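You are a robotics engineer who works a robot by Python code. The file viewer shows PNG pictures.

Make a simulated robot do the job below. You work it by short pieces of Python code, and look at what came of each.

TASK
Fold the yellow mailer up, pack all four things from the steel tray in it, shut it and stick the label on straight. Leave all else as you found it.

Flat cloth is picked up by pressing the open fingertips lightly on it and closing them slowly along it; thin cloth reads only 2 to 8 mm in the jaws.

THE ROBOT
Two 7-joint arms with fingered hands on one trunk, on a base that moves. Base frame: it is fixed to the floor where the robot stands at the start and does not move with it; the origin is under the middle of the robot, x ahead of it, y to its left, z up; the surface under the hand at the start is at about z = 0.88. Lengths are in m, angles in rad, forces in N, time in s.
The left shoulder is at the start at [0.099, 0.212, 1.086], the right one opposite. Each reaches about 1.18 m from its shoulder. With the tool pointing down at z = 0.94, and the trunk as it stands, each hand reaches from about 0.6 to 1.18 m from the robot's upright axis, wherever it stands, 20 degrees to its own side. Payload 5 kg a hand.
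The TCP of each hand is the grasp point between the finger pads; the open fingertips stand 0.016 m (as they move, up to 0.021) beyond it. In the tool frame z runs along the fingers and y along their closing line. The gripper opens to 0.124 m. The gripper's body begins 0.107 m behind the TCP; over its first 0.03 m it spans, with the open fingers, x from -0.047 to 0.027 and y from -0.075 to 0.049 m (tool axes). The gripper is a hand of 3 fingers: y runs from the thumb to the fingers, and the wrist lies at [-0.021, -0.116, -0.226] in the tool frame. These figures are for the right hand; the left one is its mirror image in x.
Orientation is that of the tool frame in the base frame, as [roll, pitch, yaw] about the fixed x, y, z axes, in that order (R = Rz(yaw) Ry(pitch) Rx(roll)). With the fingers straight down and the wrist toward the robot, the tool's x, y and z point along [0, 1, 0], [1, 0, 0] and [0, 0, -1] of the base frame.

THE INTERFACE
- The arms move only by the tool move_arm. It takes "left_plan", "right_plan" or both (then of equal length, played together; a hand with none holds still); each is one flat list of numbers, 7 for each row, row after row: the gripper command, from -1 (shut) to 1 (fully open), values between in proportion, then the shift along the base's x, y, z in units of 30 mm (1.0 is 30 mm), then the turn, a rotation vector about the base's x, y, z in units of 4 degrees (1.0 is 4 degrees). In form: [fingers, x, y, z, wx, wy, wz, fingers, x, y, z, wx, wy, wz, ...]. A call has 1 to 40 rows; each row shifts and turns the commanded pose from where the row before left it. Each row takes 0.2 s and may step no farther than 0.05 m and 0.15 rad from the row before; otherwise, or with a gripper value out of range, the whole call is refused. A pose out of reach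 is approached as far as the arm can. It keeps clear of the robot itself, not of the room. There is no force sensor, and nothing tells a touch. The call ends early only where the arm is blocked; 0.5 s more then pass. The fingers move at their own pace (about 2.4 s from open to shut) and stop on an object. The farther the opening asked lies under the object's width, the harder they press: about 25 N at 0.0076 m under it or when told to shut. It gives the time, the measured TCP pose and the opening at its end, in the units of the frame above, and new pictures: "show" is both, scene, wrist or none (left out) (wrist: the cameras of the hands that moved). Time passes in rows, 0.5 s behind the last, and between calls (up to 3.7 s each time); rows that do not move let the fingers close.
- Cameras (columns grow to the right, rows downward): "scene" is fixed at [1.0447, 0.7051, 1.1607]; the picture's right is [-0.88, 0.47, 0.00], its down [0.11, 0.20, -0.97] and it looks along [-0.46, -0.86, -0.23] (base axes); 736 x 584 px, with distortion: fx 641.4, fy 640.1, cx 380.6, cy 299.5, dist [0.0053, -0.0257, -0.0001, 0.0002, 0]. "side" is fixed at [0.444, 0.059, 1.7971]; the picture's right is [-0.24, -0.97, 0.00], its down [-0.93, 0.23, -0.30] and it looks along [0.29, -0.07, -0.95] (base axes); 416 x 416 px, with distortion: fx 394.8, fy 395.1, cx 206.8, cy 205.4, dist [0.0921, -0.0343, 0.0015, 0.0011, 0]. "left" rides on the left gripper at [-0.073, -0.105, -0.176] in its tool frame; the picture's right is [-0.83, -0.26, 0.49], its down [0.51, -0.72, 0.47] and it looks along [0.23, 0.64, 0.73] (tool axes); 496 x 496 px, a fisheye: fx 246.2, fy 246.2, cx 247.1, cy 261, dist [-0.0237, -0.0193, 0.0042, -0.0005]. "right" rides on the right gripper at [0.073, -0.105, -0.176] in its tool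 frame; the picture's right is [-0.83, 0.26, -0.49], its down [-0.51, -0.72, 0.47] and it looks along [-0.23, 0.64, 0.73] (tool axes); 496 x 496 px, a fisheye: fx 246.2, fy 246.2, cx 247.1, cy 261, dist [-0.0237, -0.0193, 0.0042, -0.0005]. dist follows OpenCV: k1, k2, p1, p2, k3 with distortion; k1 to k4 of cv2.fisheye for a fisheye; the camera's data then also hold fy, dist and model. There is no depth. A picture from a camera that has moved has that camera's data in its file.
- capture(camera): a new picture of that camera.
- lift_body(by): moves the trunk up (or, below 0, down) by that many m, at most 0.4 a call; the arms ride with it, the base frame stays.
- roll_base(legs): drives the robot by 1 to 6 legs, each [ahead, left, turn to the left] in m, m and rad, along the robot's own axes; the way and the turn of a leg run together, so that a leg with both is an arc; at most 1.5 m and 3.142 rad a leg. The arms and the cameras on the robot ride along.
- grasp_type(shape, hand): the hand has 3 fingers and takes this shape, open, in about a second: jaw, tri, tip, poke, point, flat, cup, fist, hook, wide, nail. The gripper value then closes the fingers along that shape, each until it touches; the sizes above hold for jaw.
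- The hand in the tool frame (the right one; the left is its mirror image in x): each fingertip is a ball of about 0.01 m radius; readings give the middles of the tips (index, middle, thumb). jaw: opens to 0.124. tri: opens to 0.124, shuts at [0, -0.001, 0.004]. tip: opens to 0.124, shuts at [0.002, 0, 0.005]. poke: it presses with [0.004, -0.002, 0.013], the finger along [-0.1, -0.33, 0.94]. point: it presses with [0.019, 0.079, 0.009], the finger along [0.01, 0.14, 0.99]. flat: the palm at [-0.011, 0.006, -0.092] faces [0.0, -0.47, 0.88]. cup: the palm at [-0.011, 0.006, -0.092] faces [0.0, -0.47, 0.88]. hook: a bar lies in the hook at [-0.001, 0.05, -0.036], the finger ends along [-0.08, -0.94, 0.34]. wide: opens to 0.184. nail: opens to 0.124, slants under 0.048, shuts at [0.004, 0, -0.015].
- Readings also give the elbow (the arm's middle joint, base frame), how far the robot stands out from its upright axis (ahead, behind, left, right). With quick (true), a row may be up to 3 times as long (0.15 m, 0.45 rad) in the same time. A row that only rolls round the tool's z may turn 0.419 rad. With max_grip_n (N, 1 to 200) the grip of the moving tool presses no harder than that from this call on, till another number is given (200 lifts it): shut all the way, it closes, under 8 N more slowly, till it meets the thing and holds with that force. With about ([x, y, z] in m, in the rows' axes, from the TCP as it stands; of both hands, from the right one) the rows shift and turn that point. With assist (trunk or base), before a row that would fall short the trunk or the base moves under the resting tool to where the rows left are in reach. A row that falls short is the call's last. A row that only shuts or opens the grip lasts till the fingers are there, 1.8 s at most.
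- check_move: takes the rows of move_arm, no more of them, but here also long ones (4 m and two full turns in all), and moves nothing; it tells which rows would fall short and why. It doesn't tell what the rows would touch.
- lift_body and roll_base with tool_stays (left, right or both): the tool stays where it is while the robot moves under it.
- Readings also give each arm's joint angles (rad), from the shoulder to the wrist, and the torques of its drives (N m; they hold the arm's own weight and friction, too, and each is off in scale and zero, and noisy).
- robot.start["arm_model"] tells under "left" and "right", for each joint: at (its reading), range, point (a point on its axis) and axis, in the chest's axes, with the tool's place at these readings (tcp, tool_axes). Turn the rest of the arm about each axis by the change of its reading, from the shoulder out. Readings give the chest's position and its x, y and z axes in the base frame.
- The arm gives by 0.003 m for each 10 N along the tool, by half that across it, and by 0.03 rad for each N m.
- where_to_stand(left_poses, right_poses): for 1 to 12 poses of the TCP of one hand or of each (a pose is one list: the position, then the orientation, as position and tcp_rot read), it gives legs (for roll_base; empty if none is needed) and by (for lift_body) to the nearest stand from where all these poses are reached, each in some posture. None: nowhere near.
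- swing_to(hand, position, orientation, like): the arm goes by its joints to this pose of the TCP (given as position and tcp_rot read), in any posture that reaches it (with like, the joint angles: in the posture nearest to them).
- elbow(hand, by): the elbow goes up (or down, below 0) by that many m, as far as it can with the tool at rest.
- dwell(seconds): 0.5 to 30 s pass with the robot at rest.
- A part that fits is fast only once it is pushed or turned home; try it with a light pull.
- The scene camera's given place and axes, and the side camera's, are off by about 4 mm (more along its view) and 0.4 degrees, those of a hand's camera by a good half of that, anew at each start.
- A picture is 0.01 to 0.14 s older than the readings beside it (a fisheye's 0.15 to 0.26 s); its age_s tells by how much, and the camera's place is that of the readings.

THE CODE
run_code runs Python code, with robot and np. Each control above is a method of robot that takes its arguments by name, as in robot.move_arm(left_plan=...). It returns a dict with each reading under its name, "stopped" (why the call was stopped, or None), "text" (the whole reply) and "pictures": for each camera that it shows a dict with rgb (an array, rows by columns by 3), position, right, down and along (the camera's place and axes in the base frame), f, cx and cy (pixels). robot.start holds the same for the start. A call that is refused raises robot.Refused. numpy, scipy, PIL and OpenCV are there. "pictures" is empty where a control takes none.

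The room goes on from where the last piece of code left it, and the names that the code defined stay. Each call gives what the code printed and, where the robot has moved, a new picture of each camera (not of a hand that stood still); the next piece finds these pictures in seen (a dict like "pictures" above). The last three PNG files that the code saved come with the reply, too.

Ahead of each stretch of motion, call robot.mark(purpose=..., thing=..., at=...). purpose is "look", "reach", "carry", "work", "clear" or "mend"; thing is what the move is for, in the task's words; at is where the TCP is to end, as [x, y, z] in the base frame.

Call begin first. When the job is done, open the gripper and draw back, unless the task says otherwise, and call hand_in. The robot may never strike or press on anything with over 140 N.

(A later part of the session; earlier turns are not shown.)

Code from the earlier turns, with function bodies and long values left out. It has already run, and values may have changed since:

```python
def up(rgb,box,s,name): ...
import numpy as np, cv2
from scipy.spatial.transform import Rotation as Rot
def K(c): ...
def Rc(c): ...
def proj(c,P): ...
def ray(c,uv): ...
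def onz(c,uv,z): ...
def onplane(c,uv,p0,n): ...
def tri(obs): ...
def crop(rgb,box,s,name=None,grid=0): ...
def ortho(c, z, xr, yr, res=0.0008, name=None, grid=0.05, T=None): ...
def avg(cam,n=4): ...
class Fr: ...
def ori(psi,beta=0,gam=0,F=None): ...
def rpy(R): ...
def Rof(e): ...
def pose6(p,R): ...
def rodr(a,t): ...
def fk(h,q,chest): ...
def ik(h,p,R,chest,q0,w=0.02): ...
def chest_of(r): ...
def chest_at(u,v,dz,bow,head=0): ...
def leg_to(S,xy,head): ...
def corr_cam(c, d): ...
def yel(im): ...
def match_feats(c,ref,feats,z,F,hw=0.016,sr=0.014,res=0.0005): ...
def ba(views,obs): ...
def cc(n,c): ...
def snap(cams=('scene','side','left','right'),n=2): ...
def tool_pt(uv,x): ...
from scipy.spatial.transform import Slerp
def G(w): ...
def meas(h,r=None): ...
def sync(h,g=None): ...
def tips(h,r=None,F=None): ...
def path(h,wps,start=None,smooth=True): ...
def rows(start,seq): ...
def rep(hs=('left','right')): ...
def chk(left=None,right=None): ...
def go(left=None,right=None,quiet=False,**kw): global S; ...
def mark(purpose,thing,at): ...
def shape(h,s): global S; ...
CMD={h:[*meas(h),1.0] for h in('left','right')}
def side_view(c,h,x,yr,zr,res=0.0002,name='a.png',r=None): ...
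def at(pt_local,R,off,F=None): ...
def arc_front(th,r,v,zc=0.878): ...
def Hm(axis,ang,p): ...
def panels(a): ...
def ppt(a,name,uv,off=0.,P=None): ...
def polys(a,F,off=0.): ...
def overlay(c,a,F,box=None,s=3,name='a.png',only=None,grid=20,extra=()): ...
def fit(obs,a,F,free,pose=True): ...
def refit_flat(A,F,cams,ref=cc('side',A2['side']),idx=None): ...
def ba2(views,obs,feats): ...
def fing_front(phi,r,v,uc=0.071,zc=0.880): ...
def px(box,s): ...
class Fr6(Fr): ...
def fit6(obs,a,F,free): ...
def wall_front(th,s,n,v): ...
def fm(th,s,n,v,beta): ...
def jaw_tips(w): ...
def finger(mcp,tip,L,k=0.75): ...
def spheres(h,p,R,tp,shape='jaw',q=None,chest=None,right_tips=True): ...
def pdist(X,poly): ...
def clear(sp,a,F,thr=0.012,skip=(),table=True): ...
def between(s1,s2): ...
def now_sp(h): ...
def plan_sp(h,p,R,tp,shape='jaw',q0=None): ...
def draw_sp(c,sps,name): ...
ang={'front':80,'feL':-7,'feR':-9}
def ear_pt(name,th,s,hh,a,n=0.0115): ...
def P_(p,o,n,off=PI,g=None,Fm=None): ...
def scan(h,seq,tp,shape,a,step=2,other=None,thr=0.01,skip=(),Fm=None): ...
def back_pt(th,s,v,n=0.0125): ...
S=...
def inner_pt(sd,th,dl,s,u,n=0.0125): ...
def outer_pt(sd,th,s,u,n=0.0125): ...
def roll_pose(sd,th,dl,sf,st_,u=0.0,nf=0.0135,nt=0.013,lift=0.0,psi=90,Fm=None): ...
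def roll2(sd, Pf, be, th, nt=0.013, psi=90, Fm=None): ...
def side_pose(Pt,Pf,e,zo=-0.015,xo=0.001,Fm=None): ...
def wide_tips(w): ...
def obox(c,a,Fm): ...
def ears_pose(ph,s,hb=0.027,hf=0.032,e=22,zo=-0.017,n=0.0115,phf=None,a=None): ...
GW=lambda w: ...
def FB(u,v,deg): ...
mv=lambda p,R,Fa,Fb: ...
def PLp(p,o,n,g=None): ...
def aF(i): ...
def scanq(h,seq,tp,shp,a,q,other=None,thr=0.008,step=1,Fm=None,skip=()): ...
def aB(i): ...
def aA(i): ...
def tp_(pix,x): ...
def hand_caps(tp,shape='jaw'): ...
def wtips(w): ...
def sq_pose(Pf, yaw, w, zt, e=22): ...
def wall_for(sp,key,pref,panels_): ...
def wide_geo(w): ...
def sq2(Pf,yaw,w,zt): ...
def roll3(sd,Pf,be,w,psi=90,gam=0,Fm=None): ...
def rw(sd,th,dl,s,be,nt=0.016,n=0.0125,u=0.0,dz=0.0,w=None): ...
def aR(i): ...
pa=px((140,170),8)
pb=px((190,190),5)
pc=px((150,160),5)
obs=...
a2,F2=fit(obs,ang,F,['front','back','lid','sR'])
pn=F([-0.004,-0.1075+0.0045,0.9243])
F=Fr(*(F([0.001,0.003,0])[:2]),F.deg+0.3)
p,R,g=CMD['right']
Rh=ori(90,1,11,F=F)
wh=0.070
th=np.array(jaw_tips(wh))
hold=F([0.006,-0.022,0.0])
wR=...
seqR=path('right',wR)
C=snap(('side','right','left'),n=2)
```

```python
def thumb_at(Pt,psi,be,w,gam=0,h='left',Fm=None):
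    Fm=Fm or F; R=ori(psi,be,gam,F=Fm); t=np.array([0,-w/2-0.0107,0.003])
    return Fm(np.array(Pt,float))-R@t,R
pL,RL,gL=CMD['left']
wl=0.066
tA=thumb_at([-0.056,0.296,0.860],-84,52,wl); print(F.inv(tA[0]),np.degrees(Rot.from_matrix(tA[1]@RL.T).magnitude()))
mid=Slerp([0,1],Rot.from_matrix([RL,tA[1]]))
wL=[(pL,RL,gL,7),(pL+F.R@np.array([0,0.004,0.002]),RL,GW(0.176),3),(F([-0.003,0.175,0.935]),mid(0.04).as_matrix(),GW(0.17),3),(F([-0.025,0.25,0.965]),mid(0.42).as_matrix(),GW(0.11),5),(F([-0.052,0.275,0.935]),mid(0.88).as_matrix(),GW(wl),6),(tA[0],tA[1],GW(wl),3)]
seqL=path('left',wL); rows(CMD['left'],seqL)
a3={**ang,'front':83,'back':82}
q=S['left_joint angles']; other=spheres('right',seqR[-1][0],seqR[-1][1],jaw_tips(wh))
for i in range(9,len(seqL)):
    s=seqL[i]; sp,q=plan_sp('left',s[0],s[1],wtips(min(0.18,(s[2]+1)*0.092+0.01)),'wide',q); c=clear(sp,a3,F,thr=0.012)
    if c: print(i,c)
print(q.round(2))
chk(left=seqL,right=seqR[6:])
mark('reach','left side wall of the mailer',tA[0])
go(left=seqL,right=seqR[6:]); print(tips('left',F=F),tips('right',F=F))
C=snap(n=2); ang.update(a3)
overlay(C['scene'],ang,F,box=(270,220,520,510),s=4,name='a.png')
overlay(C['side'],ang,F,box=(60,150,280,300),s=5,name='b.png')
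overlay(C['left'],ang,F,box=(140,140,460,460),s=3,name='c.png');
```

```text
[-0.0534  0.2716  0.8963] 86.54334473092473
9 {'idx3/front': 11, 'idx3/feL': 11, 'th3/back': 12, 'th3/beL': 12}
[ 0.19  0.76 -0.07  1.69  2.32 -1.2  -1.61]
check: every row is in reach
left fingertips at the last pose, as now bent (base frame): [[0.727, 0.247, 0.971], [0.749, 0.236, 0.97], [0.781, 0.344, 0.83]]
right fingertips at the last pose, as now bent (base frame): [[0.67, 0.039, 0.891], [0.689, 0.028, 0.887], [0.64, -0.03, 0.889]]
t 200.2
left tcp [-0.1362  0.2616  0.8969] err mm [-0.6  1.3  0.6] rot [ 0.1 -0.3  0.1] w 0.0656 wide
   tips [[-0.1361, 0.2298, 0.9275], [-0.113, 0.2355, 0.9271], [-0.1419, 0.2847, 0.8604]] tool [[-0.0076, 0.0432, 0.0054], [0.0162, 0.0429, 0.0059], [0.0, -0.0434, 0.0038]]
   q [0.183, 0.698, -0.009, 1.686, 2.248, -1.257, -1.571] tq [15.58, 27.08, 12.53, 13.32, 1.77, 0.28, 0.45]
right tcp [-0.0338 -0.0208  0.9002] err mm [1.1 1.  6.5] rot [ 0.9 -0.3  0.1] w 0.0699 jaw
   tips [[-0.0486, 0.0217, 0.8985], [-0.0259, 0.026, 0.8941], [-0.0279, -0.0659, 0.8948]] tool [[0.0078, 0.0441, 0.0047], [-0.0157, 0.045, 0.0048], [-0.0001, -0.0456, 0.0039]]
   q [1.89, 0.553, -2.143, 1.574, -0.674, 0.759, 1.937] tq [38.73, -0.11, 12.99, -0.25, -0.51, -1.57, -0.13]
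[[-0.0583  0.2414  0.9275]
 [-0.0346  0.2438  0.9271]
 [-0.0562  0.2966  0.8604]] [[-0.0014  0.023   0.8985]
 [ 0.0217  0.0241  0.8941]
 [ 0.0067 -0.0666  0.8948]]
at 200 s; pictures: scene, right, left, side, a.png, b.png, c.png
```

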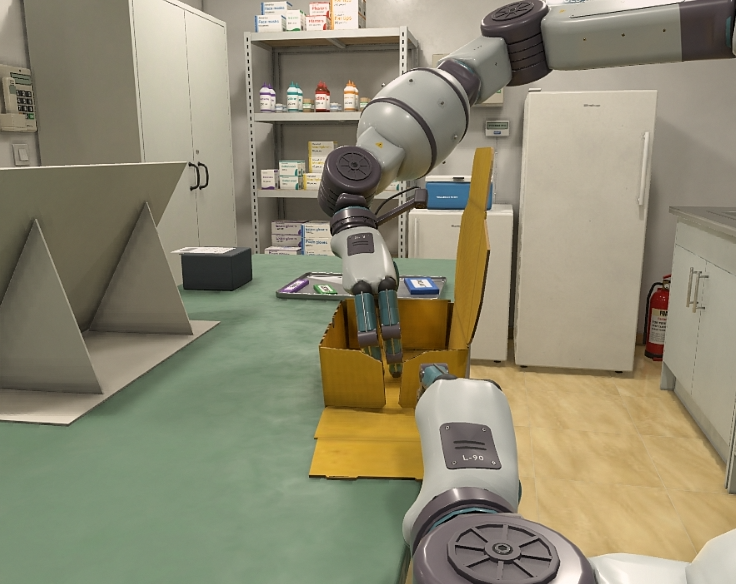

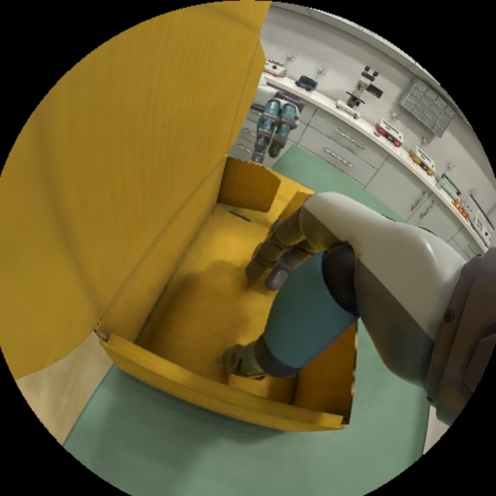

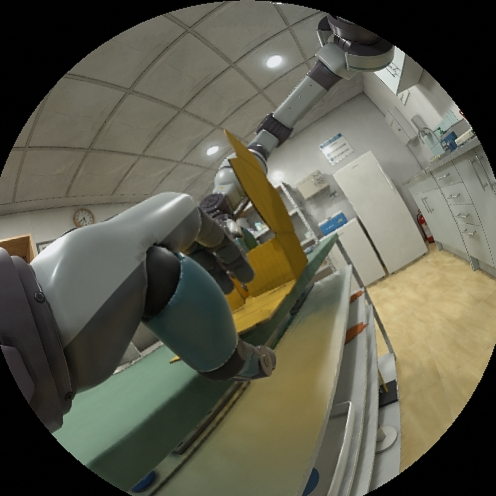

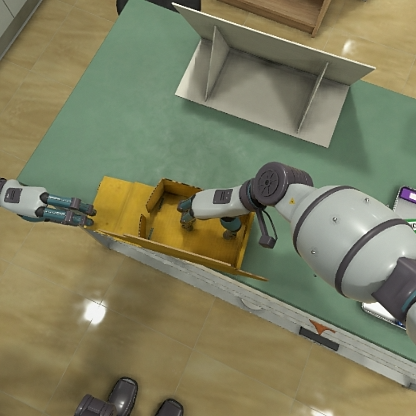

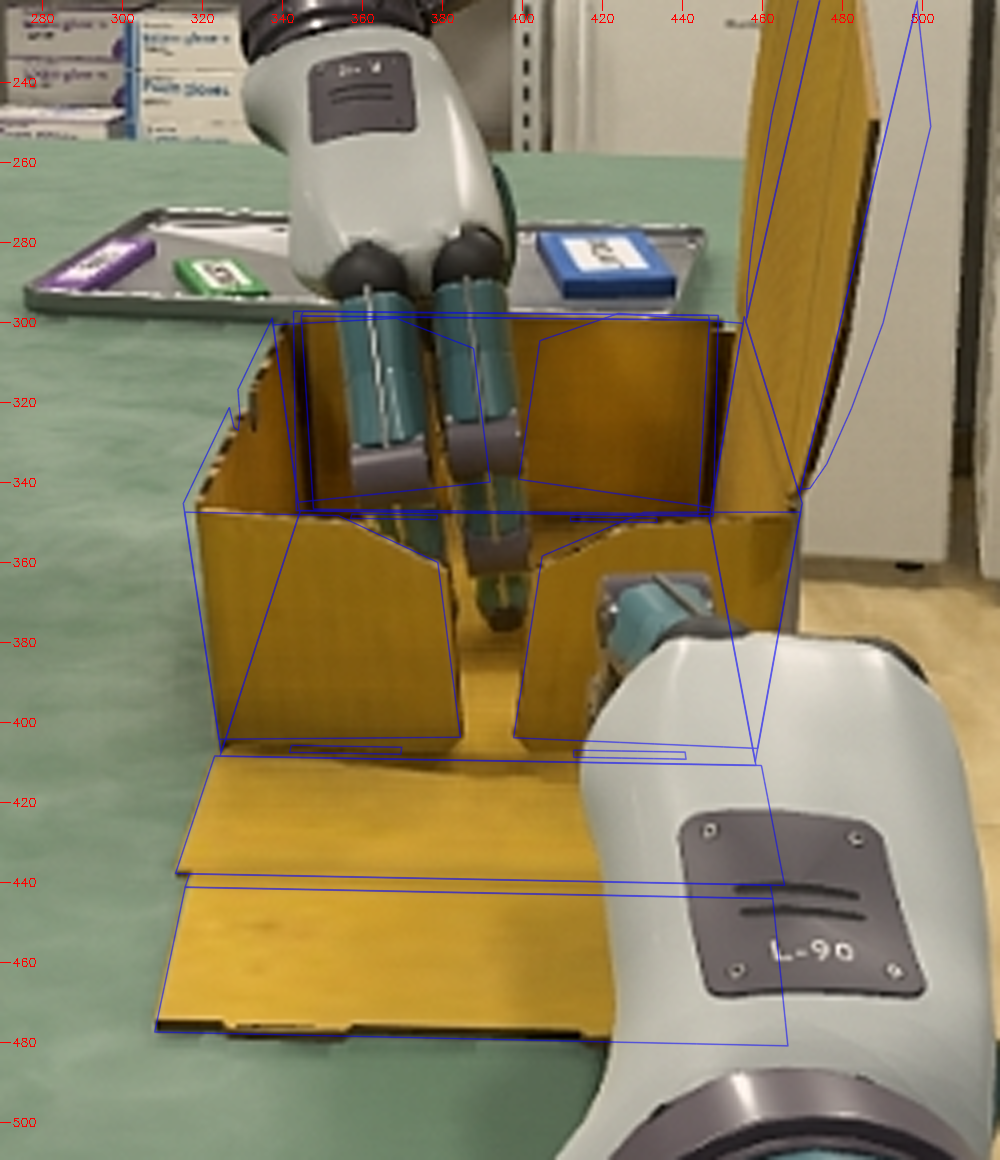

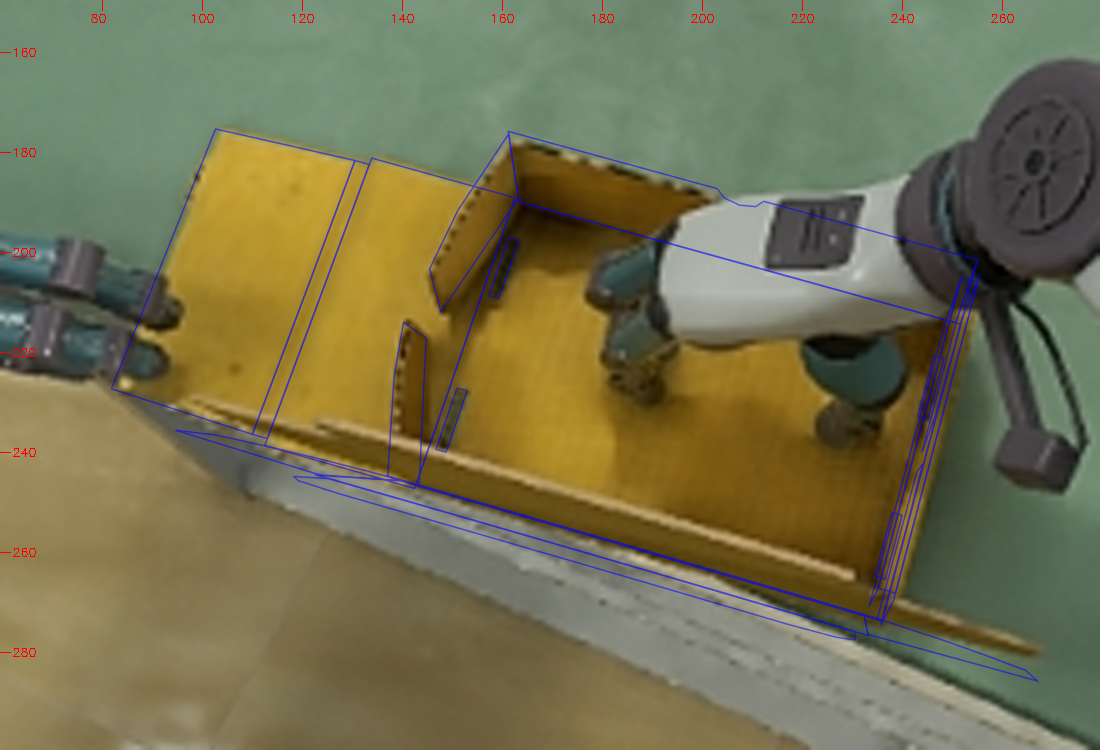

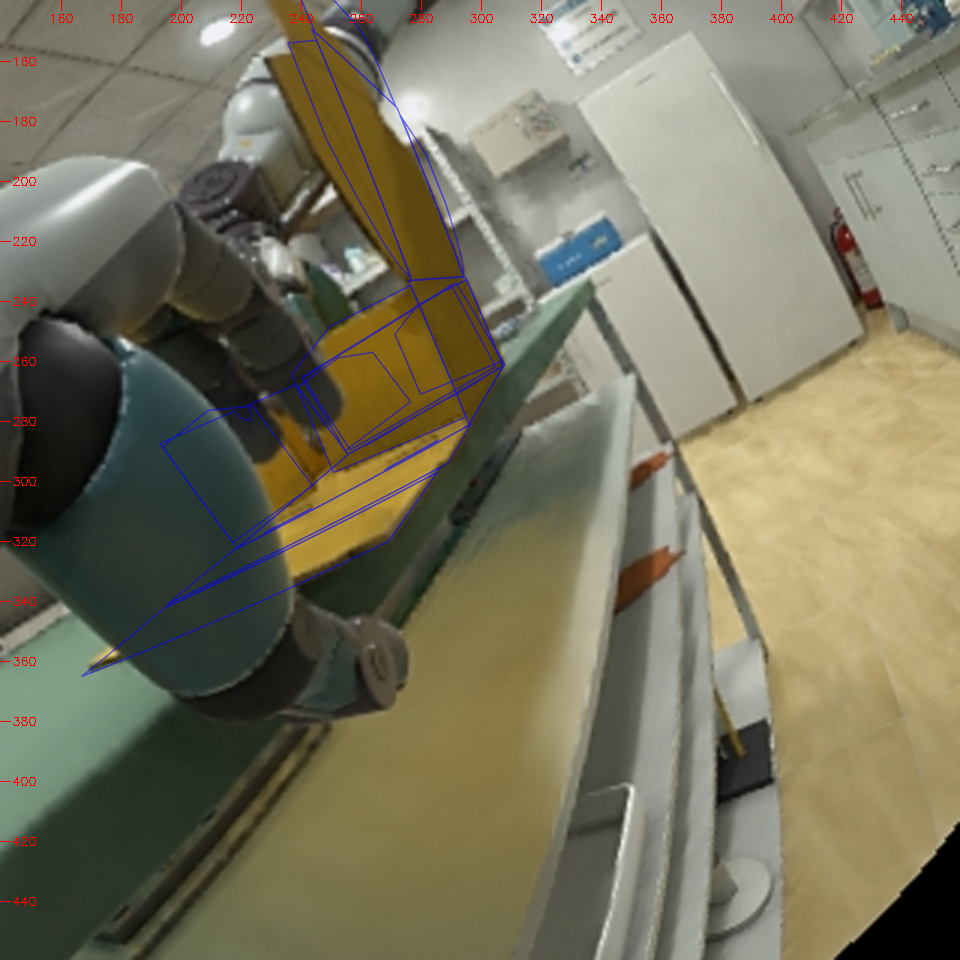

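```python
import inspect
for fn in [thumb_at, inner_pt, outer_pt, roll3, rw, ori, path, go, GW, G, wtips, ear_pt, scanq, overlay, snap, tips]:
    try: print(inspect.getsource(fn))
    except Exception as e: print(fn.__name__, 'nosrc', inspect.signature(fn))
print(ang)
C=snap(['scene','side','left','right'],1) if True else None
print(type(C))
```

```text
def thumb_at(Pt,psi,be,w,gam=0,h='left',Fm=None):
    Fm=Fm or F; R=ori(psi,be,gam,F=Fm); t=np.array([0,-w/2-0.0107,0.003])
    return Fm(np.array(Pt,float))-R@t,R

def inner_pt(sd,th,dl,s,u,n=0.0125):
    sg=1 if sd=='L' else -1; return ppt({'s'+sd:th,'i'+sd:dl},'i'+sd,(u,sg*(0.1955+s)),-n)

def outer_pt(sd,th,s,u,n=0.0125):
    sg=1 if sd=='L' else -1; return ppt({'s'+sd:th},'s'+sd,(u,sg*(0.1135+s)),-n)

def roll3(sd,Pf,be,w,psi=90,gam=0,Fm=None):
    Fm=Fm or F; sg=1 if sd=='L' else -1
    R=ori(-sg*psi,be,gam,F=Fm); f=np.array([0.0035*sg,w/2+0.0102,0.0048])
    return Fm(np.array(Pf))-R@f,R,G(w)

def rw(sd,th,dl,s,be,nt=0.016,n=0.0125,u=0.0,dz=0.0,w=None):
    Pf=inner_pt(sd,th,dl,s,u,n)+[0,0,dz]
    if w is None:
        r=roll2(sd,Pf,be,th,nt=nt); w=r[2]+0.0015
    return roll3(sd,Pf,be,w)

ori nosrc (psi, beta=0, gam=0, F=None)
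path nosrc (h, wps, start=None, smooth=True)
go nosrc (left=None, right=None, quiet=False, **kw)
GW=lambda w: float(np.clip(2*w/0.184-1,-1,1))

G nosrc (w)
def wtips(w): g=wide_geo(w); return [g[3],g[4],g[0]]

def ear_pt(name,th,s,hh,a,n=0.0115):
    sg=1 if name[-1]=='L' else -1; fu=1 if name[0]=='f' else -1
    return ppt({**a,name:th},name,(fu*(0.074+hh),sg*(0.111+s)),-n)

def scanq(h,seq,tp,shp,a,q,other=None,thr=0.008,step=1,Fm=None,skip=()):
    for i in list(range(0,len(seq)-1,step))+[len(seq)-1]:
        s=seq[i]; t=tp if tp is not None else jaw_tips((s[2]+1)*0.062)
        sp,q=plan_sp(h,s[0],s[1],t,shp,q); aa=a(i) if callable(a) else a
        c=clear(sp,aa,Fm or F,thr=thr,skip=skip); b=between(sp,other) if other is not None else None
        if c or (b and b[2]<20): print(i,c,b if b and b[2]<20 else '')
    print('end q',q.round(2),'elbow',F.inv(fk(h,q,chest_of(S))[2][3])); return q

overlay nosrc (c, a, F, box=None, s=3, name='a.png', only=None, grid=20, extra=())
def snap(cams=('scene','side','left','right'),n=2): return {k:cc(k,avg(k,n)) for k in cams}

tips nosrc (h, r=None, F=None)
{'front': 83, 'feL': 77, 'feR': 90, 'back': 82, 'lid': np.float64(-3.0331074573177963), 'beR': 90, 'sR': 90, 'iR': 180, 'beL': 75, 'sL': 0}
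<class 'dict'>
at 200 s; pictures: none, as the robot has not moved
```

```python
ang['front']=86.5; ang['back']=84; ang['lid']=0
overlay(C['scene'],ang,F,None,1.5,'a.png')
overlay(C['side'],ang,F,None,2.5,'b.png')
overlay(C['left'],ang,F,None,2,'c.png')
print(tips('left',F=F), tips('right',F=F))
```

```text
[[-0.0583  0.2414  0.9275]
 [-0.0346  0.2438  0.9271]
 [-0.0562  0.2966  0.8604]] [[-0.0014  0.023   0.8985]
 [ 0.0217  0.0241  0.8941]
 [ 0.0067 -0.0666  0.8948]]
at 200 s; pictures: a.png, b.png, c.png
```

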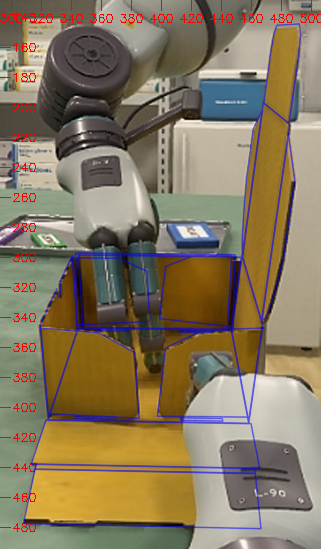

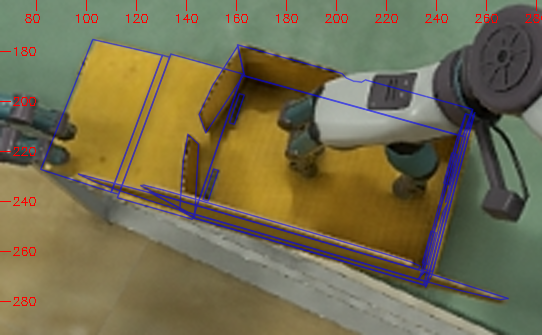

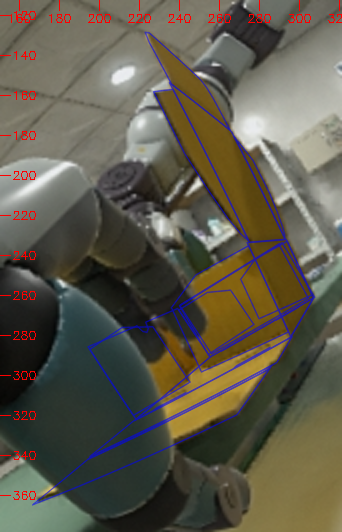

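```python
from PIL import Image
Image.fromarray(np.asarray(C['scene']['rgb']).astype(np.uint8)).resize((1472,1168),Image.LANCZOS).save('a.png')
Image.fromarray(np.asarray(C['side']['rgb']).astype(np.uint8)).resize((1040,1040),Image.LANCZOS).save('b.png')
Image.fromarray(np.asarray(C['left']['rgb']).astype(np.uint8)).resize((992,992),Image.LANCZOS).save('c.png')
print(S.keys())
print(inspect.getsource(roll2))
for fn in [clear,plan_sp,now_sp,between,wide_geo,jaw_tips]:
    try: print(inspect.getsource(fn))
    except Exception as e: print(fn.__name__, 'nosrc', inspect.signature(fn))
```

```text
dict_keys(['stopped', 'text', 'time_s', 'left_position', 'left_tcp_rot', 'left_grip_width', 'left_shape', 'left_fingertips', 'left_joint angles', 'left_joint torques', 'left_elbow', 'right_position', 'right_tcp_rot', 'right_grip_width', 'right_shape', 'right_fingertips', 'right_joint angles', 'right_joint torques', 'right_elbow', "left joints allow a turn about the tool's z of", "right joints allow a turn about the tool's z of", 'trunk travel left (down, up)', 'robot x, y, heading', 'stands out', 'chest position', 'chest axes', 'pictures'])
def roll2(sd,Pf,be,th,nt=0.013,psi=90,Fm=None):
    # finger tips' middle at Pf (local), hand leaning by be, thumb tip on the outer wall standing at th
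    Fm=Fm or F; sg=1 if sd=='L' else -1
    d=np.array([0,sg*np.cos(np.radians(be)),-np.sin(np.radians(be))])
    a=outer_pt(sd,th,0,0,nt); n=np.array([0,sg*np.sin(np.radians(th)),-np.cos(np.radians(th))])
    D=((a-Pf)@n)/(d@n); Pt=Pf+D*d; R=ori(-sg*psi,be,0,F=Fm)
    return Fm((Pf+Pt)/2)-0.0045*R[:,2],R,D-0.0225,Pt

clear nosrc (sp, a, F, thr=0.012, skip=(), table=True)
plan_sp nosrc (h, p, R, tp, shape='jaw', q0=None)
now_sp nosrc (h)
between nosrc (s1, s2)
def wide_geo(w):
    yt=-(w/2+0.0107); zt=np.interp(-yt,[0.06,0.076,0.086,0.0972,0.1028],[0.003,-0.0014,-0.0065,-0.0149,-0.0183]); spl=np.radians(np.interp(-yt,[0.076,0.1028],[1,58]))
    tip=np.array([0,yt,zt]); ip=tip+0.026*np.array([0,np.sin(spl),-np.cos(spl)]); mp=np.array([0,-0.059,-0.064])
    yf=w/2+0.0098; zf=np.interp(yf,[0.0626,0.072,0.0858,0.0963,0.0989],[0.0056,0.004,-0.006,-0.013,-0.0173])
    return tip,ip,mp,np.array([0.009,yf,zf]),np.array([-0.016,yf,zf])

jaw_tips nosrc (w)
at 200 s; pictures: a.png, b.png, c.png
```

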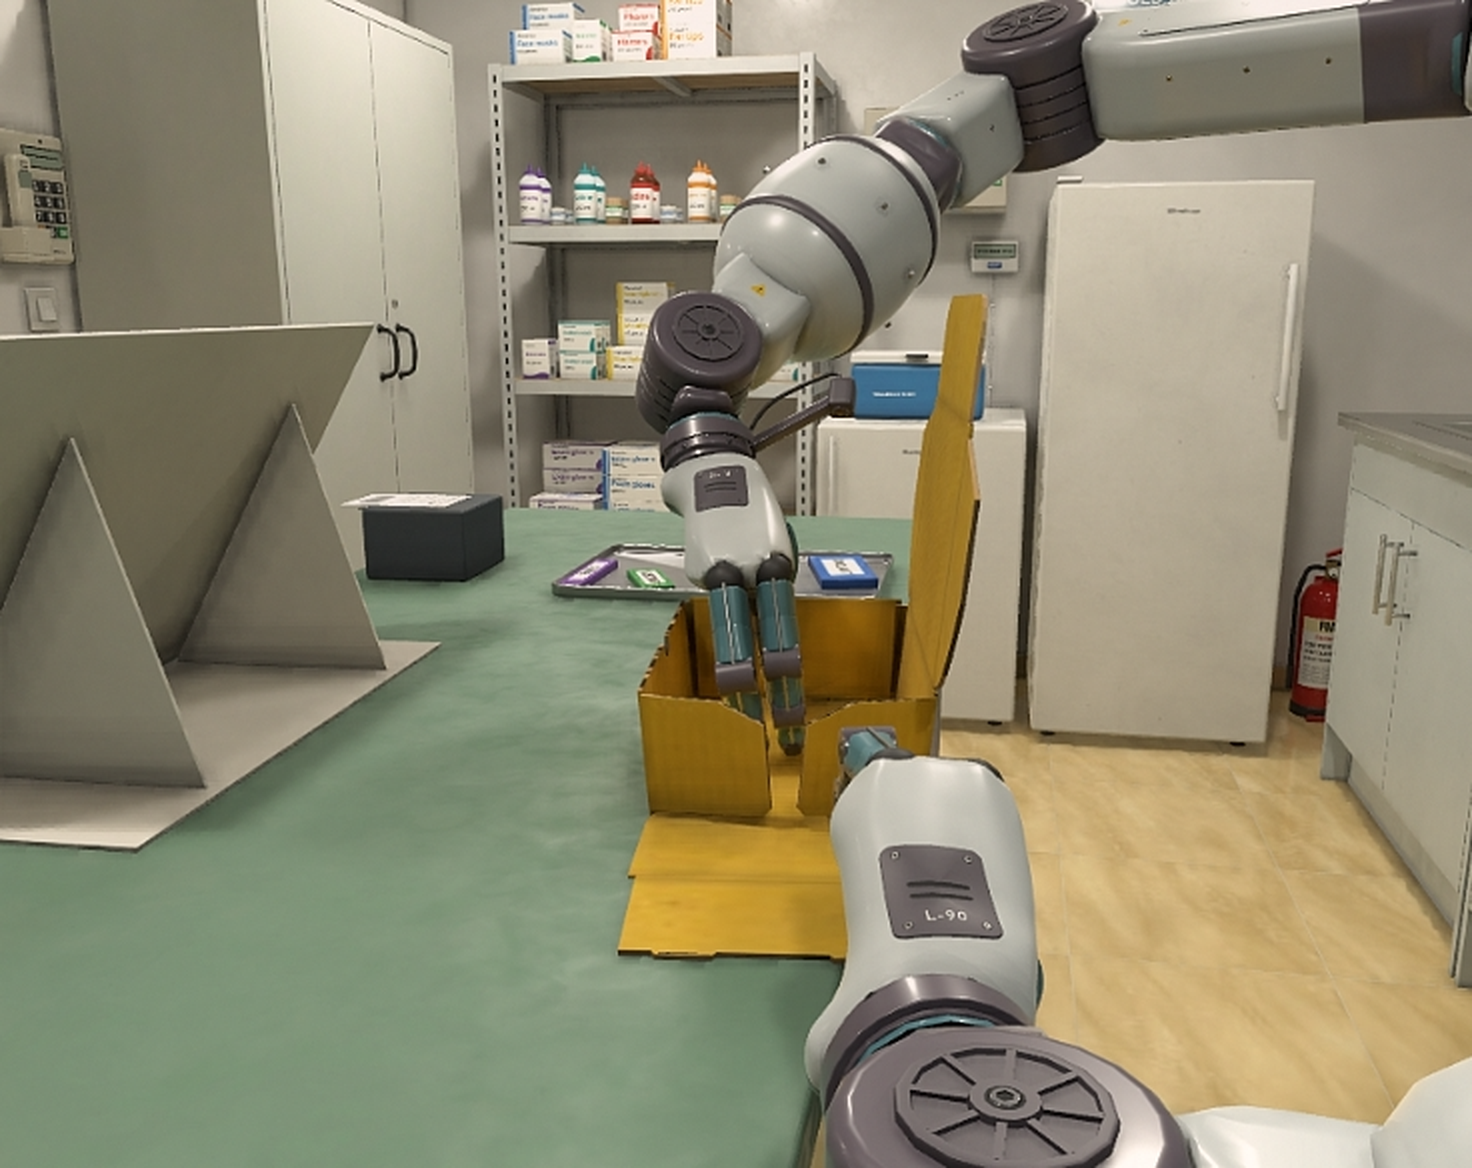

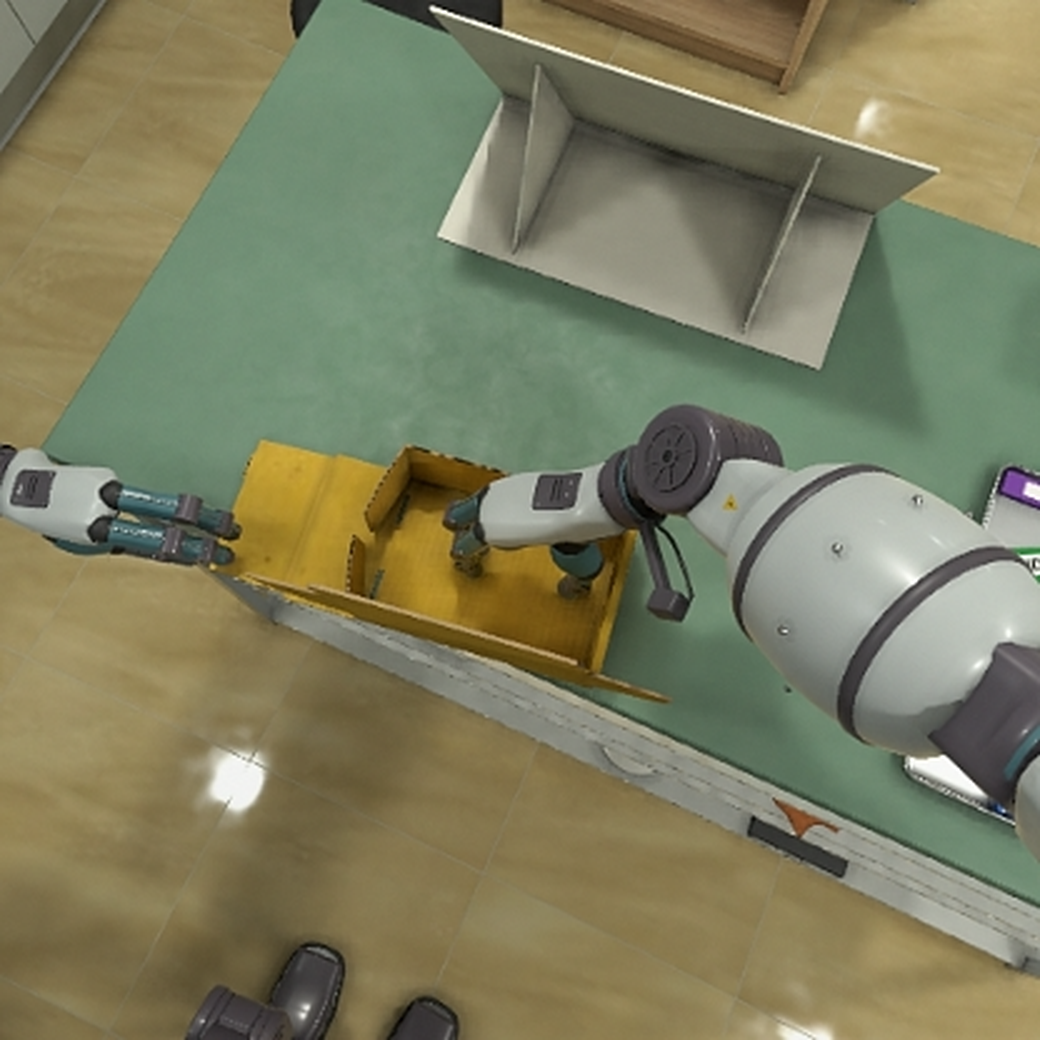

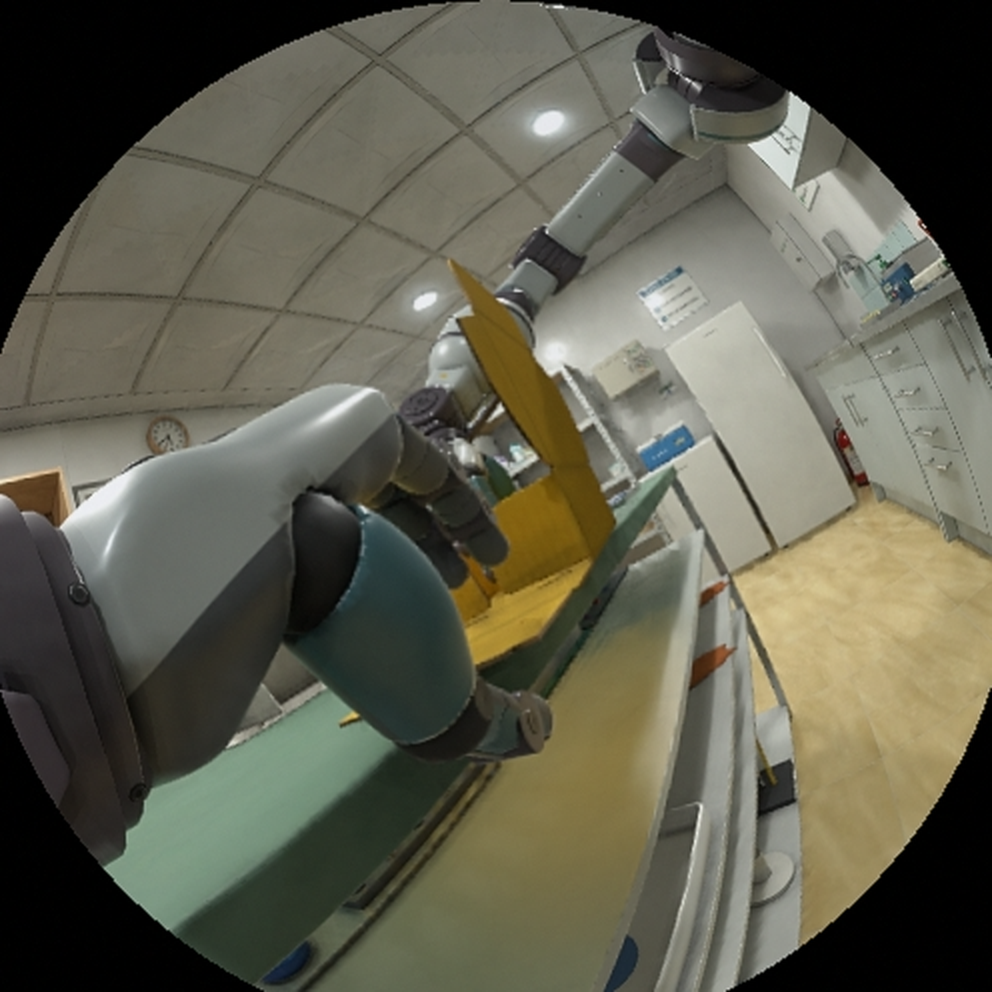

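```python
spR=now_sp('right')
print(type(spR), len(spR)); 
for s in spR: print(s[0] if isinstance(s[0],str) else '', [np.round(F.inv(x),3) if hasattr(x,'shape') and x.shape==(3,) else x for x in s])
print(S['right_joint torques'], S['left_joint torques'])
print(F.inv(CMD['right'][0]), F.inv(np.array(S['right_position'])))
```

```text
array([0.7101, 0.0462, 0.932 , 0.011 ]), array([0.7087, 0.0458, 0.9265, 0.011 ]), array([0.7073, 0.0454, 0.921 , 0.011 ]), array([0.7059, 0.045 , 0.9155, 0.011 ]), array([0.7045, 0.0446, 0.9101, 0.011 ]), array([0.7045, 0.0446, 0.9101, 0.01  ]), array([0.7022, 0.0423, 0.9061, 0.01  ]), array([0.6999, 0.0399, 0.9021, 0.01  ]), array([0.6977, 0.0376, 0.8981, 0.01  ]), array([0.6954, 0.0353, 0.8941, 0.01  ]), array([ 0.659 , -0.035 ,  1.0157,  0.018 ]), array([ 0.6566, -0.0361,  1.0063,  0.018 ]), array([ 0.6541, -0.0372,  0.9968,  0.018 ]), array([ 0.6516, -0.0383,  0.9874,  0.018 ]), array([ 0.6492, -0.0394,  0.9779,  0.018 ]), array([ 0.6467, -0.0405,  0.9685,  0.018 ]), array([ 0.6442, -0.0416,  0.959 ,  0.018 ]), array([ 0.6442, -0.0416,  0.959 ,  0.0125]), array([ 0.6426, -0.0423,  0.9524,  0.0125]), array([ 0.641 , -0.043 ,  0.9458,  0.0125]), array([ 0.6393, -0.0437,  0.9392,  0.0125]), array([ 0.6377, -0.0445,  0.9325,  0.0125]), array([ 0.6361, -0.0452,  0.9259,  0.0125]), array([ 0.6344, -0.0459,  0.9193,  0.0125]), array([ 0.6344, -0.0459,  0.9193,  0.011 ]), array([ 0.635 , -0.0432,  0.9132,  0.011 ]), array([ 0.6355, -0.0406,  0.9071,  0.011 ]), array([ 0.636, -0.038,  0.901,  0.011]), array([ 0.6365, -0.0353,  0.8948,  0.011 ]), array([0.6837, 0.0277, 1.0005, 0.017 ]), array([0.6806, 0.02  , 1.0036, 0.017 ]), array([0.6776, 0.0124, 1.0068, 0.017 ]), array([0.6746, 0.0048, 1.0099, 0.017 ]), array([ 0.6715, -0.0028,  1.0131,  0.017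 ]), array([ 0.6685, -0.0104,  1.0162,  0.017 ]), array([ 0.6655, -0.0181,  1.0194,  0.017 ]), array([ 0.6625, -0.0257,  1.0225,  0.017 ]), array([ 0.6594, -0.0333,  1.0257,  0.017 ]), array([ 0.6564, -0.0409,  1.0288,  0.017 ]), array([ 0.6534, -0.0486,  1.032 ,  0.017 ]), array([ 0.6503, -0.0562,  1.0351,  0.017 ]), array([ 0.6473, -0.0638,  1.0383,  0.017 ]), array([0.7078, 0.0137, 0.9973, 0.017 ]), array([0.7052, 0.0058, 1.0002, 0.017 ]), array([ 0.7027, -0.0021,  1.0031,  0.017 ]), array([ 0.7001, -0.01  ,  1.006 ,  0.017 ]), array([ 0.6976, -0.0179,  1.0089,  0.017 ]), array([ 0.695 , -0.0258,  1.0117,  0.017 ]), array([ 0.6925, -0.0336,  1.0146,  0.017 ]), array([ 0.6899, -0.0415,  1.0175,  0.017 ]), array([ 0.6874, -0.0494,  1.0204,  0.017 ]), array([ 0.6848, -0.0573,  1.0232,  0.017 ]), array([ 0.6822, -0.0652,  1.0261,  0.017 ]), array([ 0.6797, -0.0731,  1.029 ,  0.017 ]), array([ 0.6771, -0.081 ,  1.0319,  0.017 ]), array([ 0.6717, -0.0545,  1.0288,  0.028 ]), array([ 0.6665, -0.0691,  1.0354,  0.028 ]), array([ 0.6613, -0.0837,  1.042 ,  0.028 ]), array([ 0.6634, -0.0951,  1.0657,  0.038 ]), array([ 0.6565, -0.1177,  1.0945,  0.038 ]), array([ 0.5697, -0.0748,  1.0889,  0.021 ]), array([ 0.5697, -0.0748,  1.0889,  0.021 ]), array([ 0.5693, -0.0784,  1.0966,  0.01  ]), array([ 0.5743, -0.0803,  1.0965,  0.01  ]), array([ 0.5793, -0.0823,  1.0964,  0.01  ]), array([ 0.5843, -0.0842,  1.0963,  0.01  ]), array([ 0.5893, -0.0862,  1.0962,  0.01  ]), array([ 0.5943, -0.0882,  1.096 ,  0.01  ]), array([ 0.5993, -0.0901,  1.0959,  0.01  ]), array([ 0.6043, -0.0921,  1.0958,  0.01  ]), array([ 0.6094, -0.094 ,  1.0957,  0.01  ]), array([ 0.6144, -0.096 ,  1.0956,  0.01  ]), array([ 0.6194, -0.098 ,  1.0955,  0.01  ]), array([ 0.6244, -0.0999,  1.0954,  0.01  ]), array([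 0.6294, -0.1019,  1.0952,  0.01  ]), array([ 0.6514, -0.134 ,  1.1146,  0.058 ]), array([ 0.6514, -0.134 ,  1.1146,  0.058 ]), array([ 0.5184, -0.1807,  1.2003,  0.08  ]), array([ 0.466 , -0.1991,  1.2341,  0.08  ]), array([ 0.6514, -0.134 ,  1.1146,  0.045 ]), array([ 0.6324, -0.1407,  1.1268,  0.045 ]), array([ 0.6134, -0.1474,  1.1391,  0.045 ]), array([ 0.5944, -0.154 ,  1.1513,  0.045 ]), array([ 0.5754, -0.1607,  1.1636,  0.045 ]), array([ 0.5564, -0.1674,  1.1758,  0.045 ]), array([ 0.5374, -0.174 ,  1.1881,  0.045 ]), array([ 0.5184, -0.1807,  1.2003,  0.045 ]), array([ 0.4994, -0.1874,  1.2125,  0.045 ]), array([ 0.4804, -0.194 ,  1.2248,  0.045 ]), array([ 0.4614, -0.2007,  1.237 ,  0.045 ]), array([ 0.4424, -0.2074,  1.2493,  0.045 ]), array([ 0.4234, -0.2141,  1.2615,  0.045 ]), array([ 0.4044, -0.2207,  1.2738,  0.045 ]), array([ 0.3854, -0.2274,  1.286 ,  0.045 ]), array([ 0.3854, -0.2274,  1.286 ,  0.05  ]), array([ 0.3596, -0.2269,  1.3001,  0.05  ]), array([ 0.3338, -0.2263,  1.3143,  0.05  ]), array([ 0.308 , -0.2258,  1.3284,  0.05  ]), array([ 0.2822, -0.2252,  1.3425,  0.05  ]), array([ 0.2822, -0.2252,  1.3425,  0.06  ]), array([ 0.2822, -0.2252,  1.3425,  0.06  ]), array([ 0.2822, -0.2252,  1.3425,  0.055 ]), array([ 0.2707, -0.1995,  1.3424,  0.055 ]), array([ 0.2591, -0.1737,  1.3423,  0.055 ]), array([ 0.2476, -0.148 ,  1.3421,  0.055 ]), array([ 0.236 , -0.1222,  1.342 ,  0.055 ]), array([ 0.2245, -0.0965,  1.3419,  0.055 ]), array([ 0.2129, -0.0707,  1.3418,  0.055 ]), array([ 0.2014, -0.0449,  1.3416,  0.055 ]), array([ 0.1898, -0.0192,  1.3415,  0.055 ]), array([0.1783, 0.0066, 1.3414, 0.055 ]), array([0.1668, 0.0323, 1.3413, 0.055 ]), array([0.1552, 0.0581, 1.3411, 0.055 ]), array([0.1437, 0.0838, 1.341 , 0.055 ]), array([0.1321, 0.1096, 1.3409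, 0.055 ]), array([0.1206, 0.1353, 1.3408, 0.055 ]), array([0.109 , 0.1611, 1.3407, 0.055 ]), array([0.0975, 0.1868, 1.3405, 0.055 ]), array([0.0859, 0.2126, 1.3404, 0.055 ])]
idx1 [np.str_('idx1'), np.str_('idx1'), np.str_('idx1'), np.str_('idx1'), np.str_('idx1'), np.str_('idx1'), np.str_('idx1'), np.str_('idx1'), np.str_('idx1'), np.str_('idx1'), np.str_('idx2'), np.str_('idx2'), np.str_('idx2'), np.str_('idx2'), np.str_('idx2'), np.str_('idx2'), np.str_('idx3'), np.str_('idx3'), np.str_('idx3'), np.str_('idx3'), np.str_('idx3'), np.str_('mid1'), np.str_('mid1'), np.str_('mid1'), np.str_('mid1'), np.str_('mid1'), np.str_('mid1'), np.str_('mid1'), np.str_('mid1'), np.str_('mid1'), np.str_('mid1'), np.str_('mid1'), np.str_('mid2'), np.str_('mid2'), np.str_('mid2'), np.str_('mid2'), np.str_('mid2'), np.str_('mid2'), np.str_('mid2'), np.str_('mid3'), np.str_('mid3'), np.str_('mid3'), np.str_('mid3'), np.str_('mid3'), np.str_('th1'), np.str_('th1'), np.str_('th1'), np.str_('th1'), np.str_('th1'), np.str_('th1'), np.str_('th1'), np.str_('th2'), np.str_('th2'), np.str_('th2'), np.str_('th2'), np.str_('th2'), np.str_('th2'), np.str_('th2'), np.str_('th3'), np.str_('th3'), np.str_('th3'), np.str_('th3'), np.str_('th3'), np.str_('palm'), np.str_('palm'), np.str_('palm'), np.str_('palm'), np.str_('palm'), np.str_('palm'), np.str_('palm'), np.str_('palm'), np.str_('palm'), np.str_('palm'), np.str_('palm'), np.str_('palm'), np.str_('palm'), np.str_('palm'), np.str_('palm'), np.str_('palm'), np.str_('palm'), np.str_('palm'), np.str_('palm'), np.str_('palm'), np.str_('palm'), np.str_('palm'), np.str_('palm'), np.str_('palm'), np.str_('palm'), np.str_('palm'), np.str_('palm'), np.str_('palm'), np.str_('palm'), np.str_('flange'), np.str_('flange'), np.str_('cam'), np.str_('cam'), np.str_('cam'),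 np.str_('cam'), np.str_('cam'), np.str_('cam'), np.str_('cam'), np.str_('cam'), np.str_('cam'), np.str_('cam'), np.str_('cam'), np.str_('cam'), np.str_('cam'), np.str_('cam'), np.str_('cam'), np.str_('wrist'), np.str_('wrist'), np.str_('fore'), np.str_('fore'), np.str_('fore'), np.str_('fore'), np.str_('fore'), np.str_('fore'), np.str_('fore'), np.str_('fore'), np.str_('fore'), np.str_('fore'), np.str_('fore'), np.str_('fore'), np.str_('fore'), np.str_('fore'), np.str_('fore'), np.str_('fore'), np.str_('fore'), np.str_('fore'), np.str_('fore'), np.str_('fore'), np.str_('fore'), np.str_('fore'), np.str_('elbow'), np.str_('elbow'), np.str_('upper'), np.str_('upper'), np.str_('upper'), np.str_('upper'), np.str_('upper'), np.str_('upper'), np.str_('upper'), np.str_('upper'), np.str_('upper'), np.str_('upper'), np.str_('upper'), np.str_('upper'), np.str_('upper'), np.str_('upper'), np.str_('upper'), np.str_('upper'), np.str_('upper'), np.str_('upper')]
[38.73, -0.11, 12.99, -0.25, -0.51, -1.57, -0.13] [15.58, 27.08, 12.53, 13.32, 1.77, 0.28, 0.45]
[ 0.006  -0.022   0.8937] [ 0.0072 -0.0212  0.9002]
at 200 s; pictures: none, as the robot has not moved
```

```python
qL=np.array(S['left_joint angles']); qR=np.array(S['right_joint angles'])
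steps=[(62,45,.058,50,.066),(73,55,.057,50,.070),(82,72,.055,46,None),(86,95,.051,38,None),(88,116,.045,28,None),(88,142,.042,15,None),(88.5,160,.042,6,None)]
seqL=[]
for th,dl,s,be,w in steps:
    kw={} if dl<100 else (dict(nt=.0155,n=.0118) if dl<150 else dict(nt=.0118,n=.0115))
    p,R,g=rw('L',th,dl,s,be,w=w,**kw); seqL.append((p,R,g,th,dl)); print(th,dl,F.inv(p).round(3),round((g+1)*0.062,4))
seqL.append((F(np.array([-0.003,0.110,0.9245])),ori(-90,0,0,F=F),G(0.005),90,180))
for (v,be,w) in [(-0.021,1,0.07),(-0.021,1,0.02),(-0.03,1,0.02),(-0.04,-6,0.02),(-0.025,1,0.0)]:
    p=F(np.array([0.007,v,0.9])); R=ori(90,be,11,F=F)
    sp,_=plan_sp('right',p,R,jaw_tips(w),'jaw',qR)
    print('--- right',v,be,w, clear(sp,{**ang,'sL':0},F,thr=0.008,skip=('base',),table=False))
    q=qL
    for (pl,Rl,g,th,dl) in seqL:
        sl,q=plan_sp('left',pl,Rl,jaw_tips((g+1)*0.062),'jaw',q)
        c=[x for x in clear(sp,{**ang,'sL':th,'iL':dl},F,thr=0.012,skip=('base',),table=False)]
        print(th,dl,between(sl,sp),c)
```

```text
62 45 [-0.004  0.176  0.983] 0.066
73 55 [-0.003  0.141  0.981] 0.07
82 72 [-0.004  0.11   0.969] 0.0664
86 95 [-0.003  0.1    0.949] 0.0676
88 116 [-0.004  0.099  0.939] 0.0541
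88 142 [-0.003  0.103  0.931] 0.0383
88.5 160 [-0.003  0.104  0.925] 0.0235
--- right -0.021 1 0.07 {}
62 45 ('mid3', 'idx1', 99) []
73 55 ('mid3', 'idx1', 66) []
82 72 ('mid3', 'idx1', 30) []
86 95 ('mid3', 'idx1', 7) ['mid1/iL', 'idx1/iL', 'idx2/iL', 'mid2/iL']
88 116 ('mid3', 'idx1', 1) ['mid2/iL', 'idx2/iL', 'mid1/iL', 'idx1/iL', 'idx3/iL', 'mid3/iL']
88 142 ('mid2', 'idx1', -2) []
88.5 160 ('mid2', 'idx1', 0) []
90 180 ('mid1', 'idx1', 5) []
--- right -0.021 1 0.02 {}
62 45 ('mid3', 'palm', 104) []
73 55 ('mid3', 'palm', 68) []
82 72 ('mid3', 'idx1', 35) []
86 95 ('mid3', 'idx1', 18) ['mid1/iL', 'idx1/iL', 'idx2/iL']
88 116 ('mid2', 'idx1', 12) ['mid1/iL', 'mid2/iL', 'idx1/iL', 'idx2/iL']
88 142 ('mid2', 'idx1', 13) []
88.5 160 ('mid1', 'idx1', 10) []
90 180 ('mid1', 'idx1', 18) []
--- right -0.03 1 0.02 {}
62 45 ('mid3', 'palm', 113) []
73 55 ('mid3', 'palm', 77) []
82 72 ('mid3', 'idx1', 44) []
86 95 ('mid3', 'idx1', 26) []
88 116 ('mid2', 'idx1', 21) []
88 142 ('mid2', 'idx1', 22) []
88.5 160 ('mid1', 'idx1', 19) []
90 180 ('mid1', 'idx1', 27) []
--- right -0.04 -6 0.02 {}
62 45 ('mid3', 'palm', 111) []
73 55 ('mid3', 'palm', 76) []
82 72 ('mid3', 'palm', 43) []
86 95 ('mid2', 'palm', 27) []
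88 116 ('mid2', 'idx1', 23) []
88 142 ('mid1', 'idx1', 23) []
88.5 160 ('mid1', 'idx1', 22) []
90 180 ('mid1', 'idx1', 30) []
--- right -0.025 1 0.0 {}
62 45 ('mid3', 'palm', 108) []
73 55 ('mid3', 'palm', 72) []
82 72 ('mid3', 'idx1', 39) []
86 95 ('mid2', 'idx1', 24) []
88 116 ('mid2', 'idx1', 20) []
88 142 ('mid1', 'idx1', 19) []
88.5 160 ('mid1', 'idx1', 19) []
90 180 ('mid1', 'idx1', 28) []
at 200 s; pictures: none, as the robot has not moved
```

```python
w=0.066
def TL(th,dl,s=0.059,u=-0.055,be=52,psi=-84,n=0.0122): return thumb_at(inner_pt('L',th,dl,s,u,n),psi,be,w)
wp=[(*thumb_at([-0.055,0.256,0.862],-84,52,w),GW(w),4)]
for th,dl,n_ in [(4,3,2),(12,7,2),(22,12,3),(34,18,3)]:
    wp.append((*TL(th,dl),GW(w),n_))
sq=path('left',wp)
print(len(sq), type(sq[0]))
other=now_sp('right')
wp2=[(*TL(th,dl),GW(w),n_) for th,dl,n_ in [(46,24,2),(58,30,2),(70,36,2),(80,42,2)]]
sq2_=path('left',wp2,start=sq[-1])
def sc(h,seq,tpf,shp,a,q,other=None,thr=0.008,skip=()):
    for i,s in enumerate(seq):
        sp,q=plan_sp(h,s[0],s[1],tpf(s[2]),shp,q); aa=a(i) if callable(a) else a
        c=clear(sp,aa,F,thr=thr,skip=skip); b=between(sp,other) if other is not None else None
        if c or (b and b[2]<25): print(i,c,b if b and b[2]<25 else '')
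    print('end q',q.round(2)); return q
q=sc('left',sq+sq2_,lambda g:wtips((g+1)*0.092),'jaw',ang,qL,other,thr=0.014,skip=('sL','iL','base','stL'))
print(chk(left=sq+sq2_))
```

```text
14 <class 'tuple'>
20 {'th1/dL': 11} 
21 {'th1/dL': 11} 
end q [ 0.43  0.68 -0.26  2.05  1.99 -0.88 -1.09]
check: every row is in reach
left fingertips at the last pose, as now bent (base frame): [[0.639, 0.098, 1.084], [0.661, 0.087, 1.085], [0.669, 0.143, 1.018]]
{'stopped': None, 'text': 'every row is in reach\nleft fingertips at the last pose, as now bent (base frame): [[0.639, 0.098, 1.084], [0.661, 0.087, 1.085], [0.669, 0.143, 1.018]]', 'every row is in reach': '', 'left fingertips at the last pose, as now bent (base frame)': [[0.639, 0.098, 1.084], [0.661, 0.087, 1.085], [0.669, 0.143, 1.018]], 'pictures': {}}
at 200 s; pictures: scene, side
```

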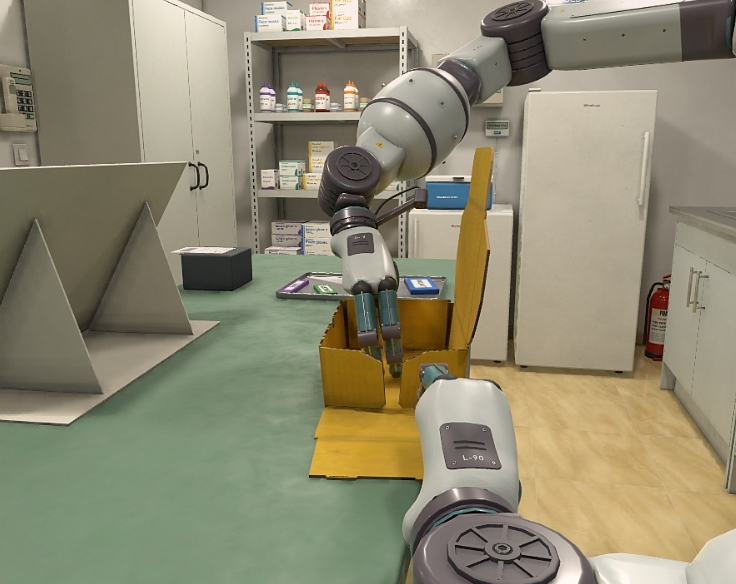

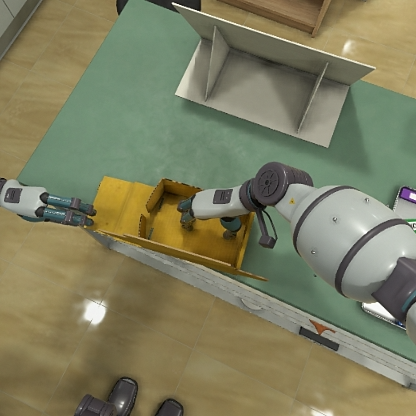

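```python
mark('work','left side wall of the yellow mailer',sq[-1][0])
r=go(left=sq)
C=snap(['scene','side','left'],1)
ang['sL']=34; ang['iL']=18
overlay(C['scene'],ang,F,(290,270,520,500),4,'a.png')
overlay(C['side'],ang,F,(70,150,270,290),5,'b.png')
overlay(C['left'],ang,F,(150,130,350,380),4,'c.png')
print(tips('left',F=F), S['left_joint torques'])
```

```text
t 203.5
left tcp [-0.1253  0.1939  1.0022] err mm [-0.6  2.1 -0.8] rot [ 0.1 -0.1 -0.1] w 0.0666 wide
   tips [[-0.1252, 0.1621, 1.0329], [-0.1021, 0.1677, 1.0324], [-0.1311, 0.2182, 0.9639]] tool [[-0.0076, 0.0432, 0.0054], [0.0162, 0.0429, 0.0059], [0.0002, -0.0455, 0.004]]
   q [0.248, 0.738, -0.045, 1.925, 2.19, -1.08, -1.326] tq [17.7, 23.67, 13.57, 12.75, 2.1, 0.79, 0.26]
[[-0.0572  0.1729  1.0329]
 [-0.0335  0.1752  1.0324]
 [-0.055   0.2292  0.9639]] [17.7, 23.67, 13.57, 12.75, 2.1, 0.79, 0.26]
at 204 s; pictures: scene, left, side, a.png, b.png, c.png
```

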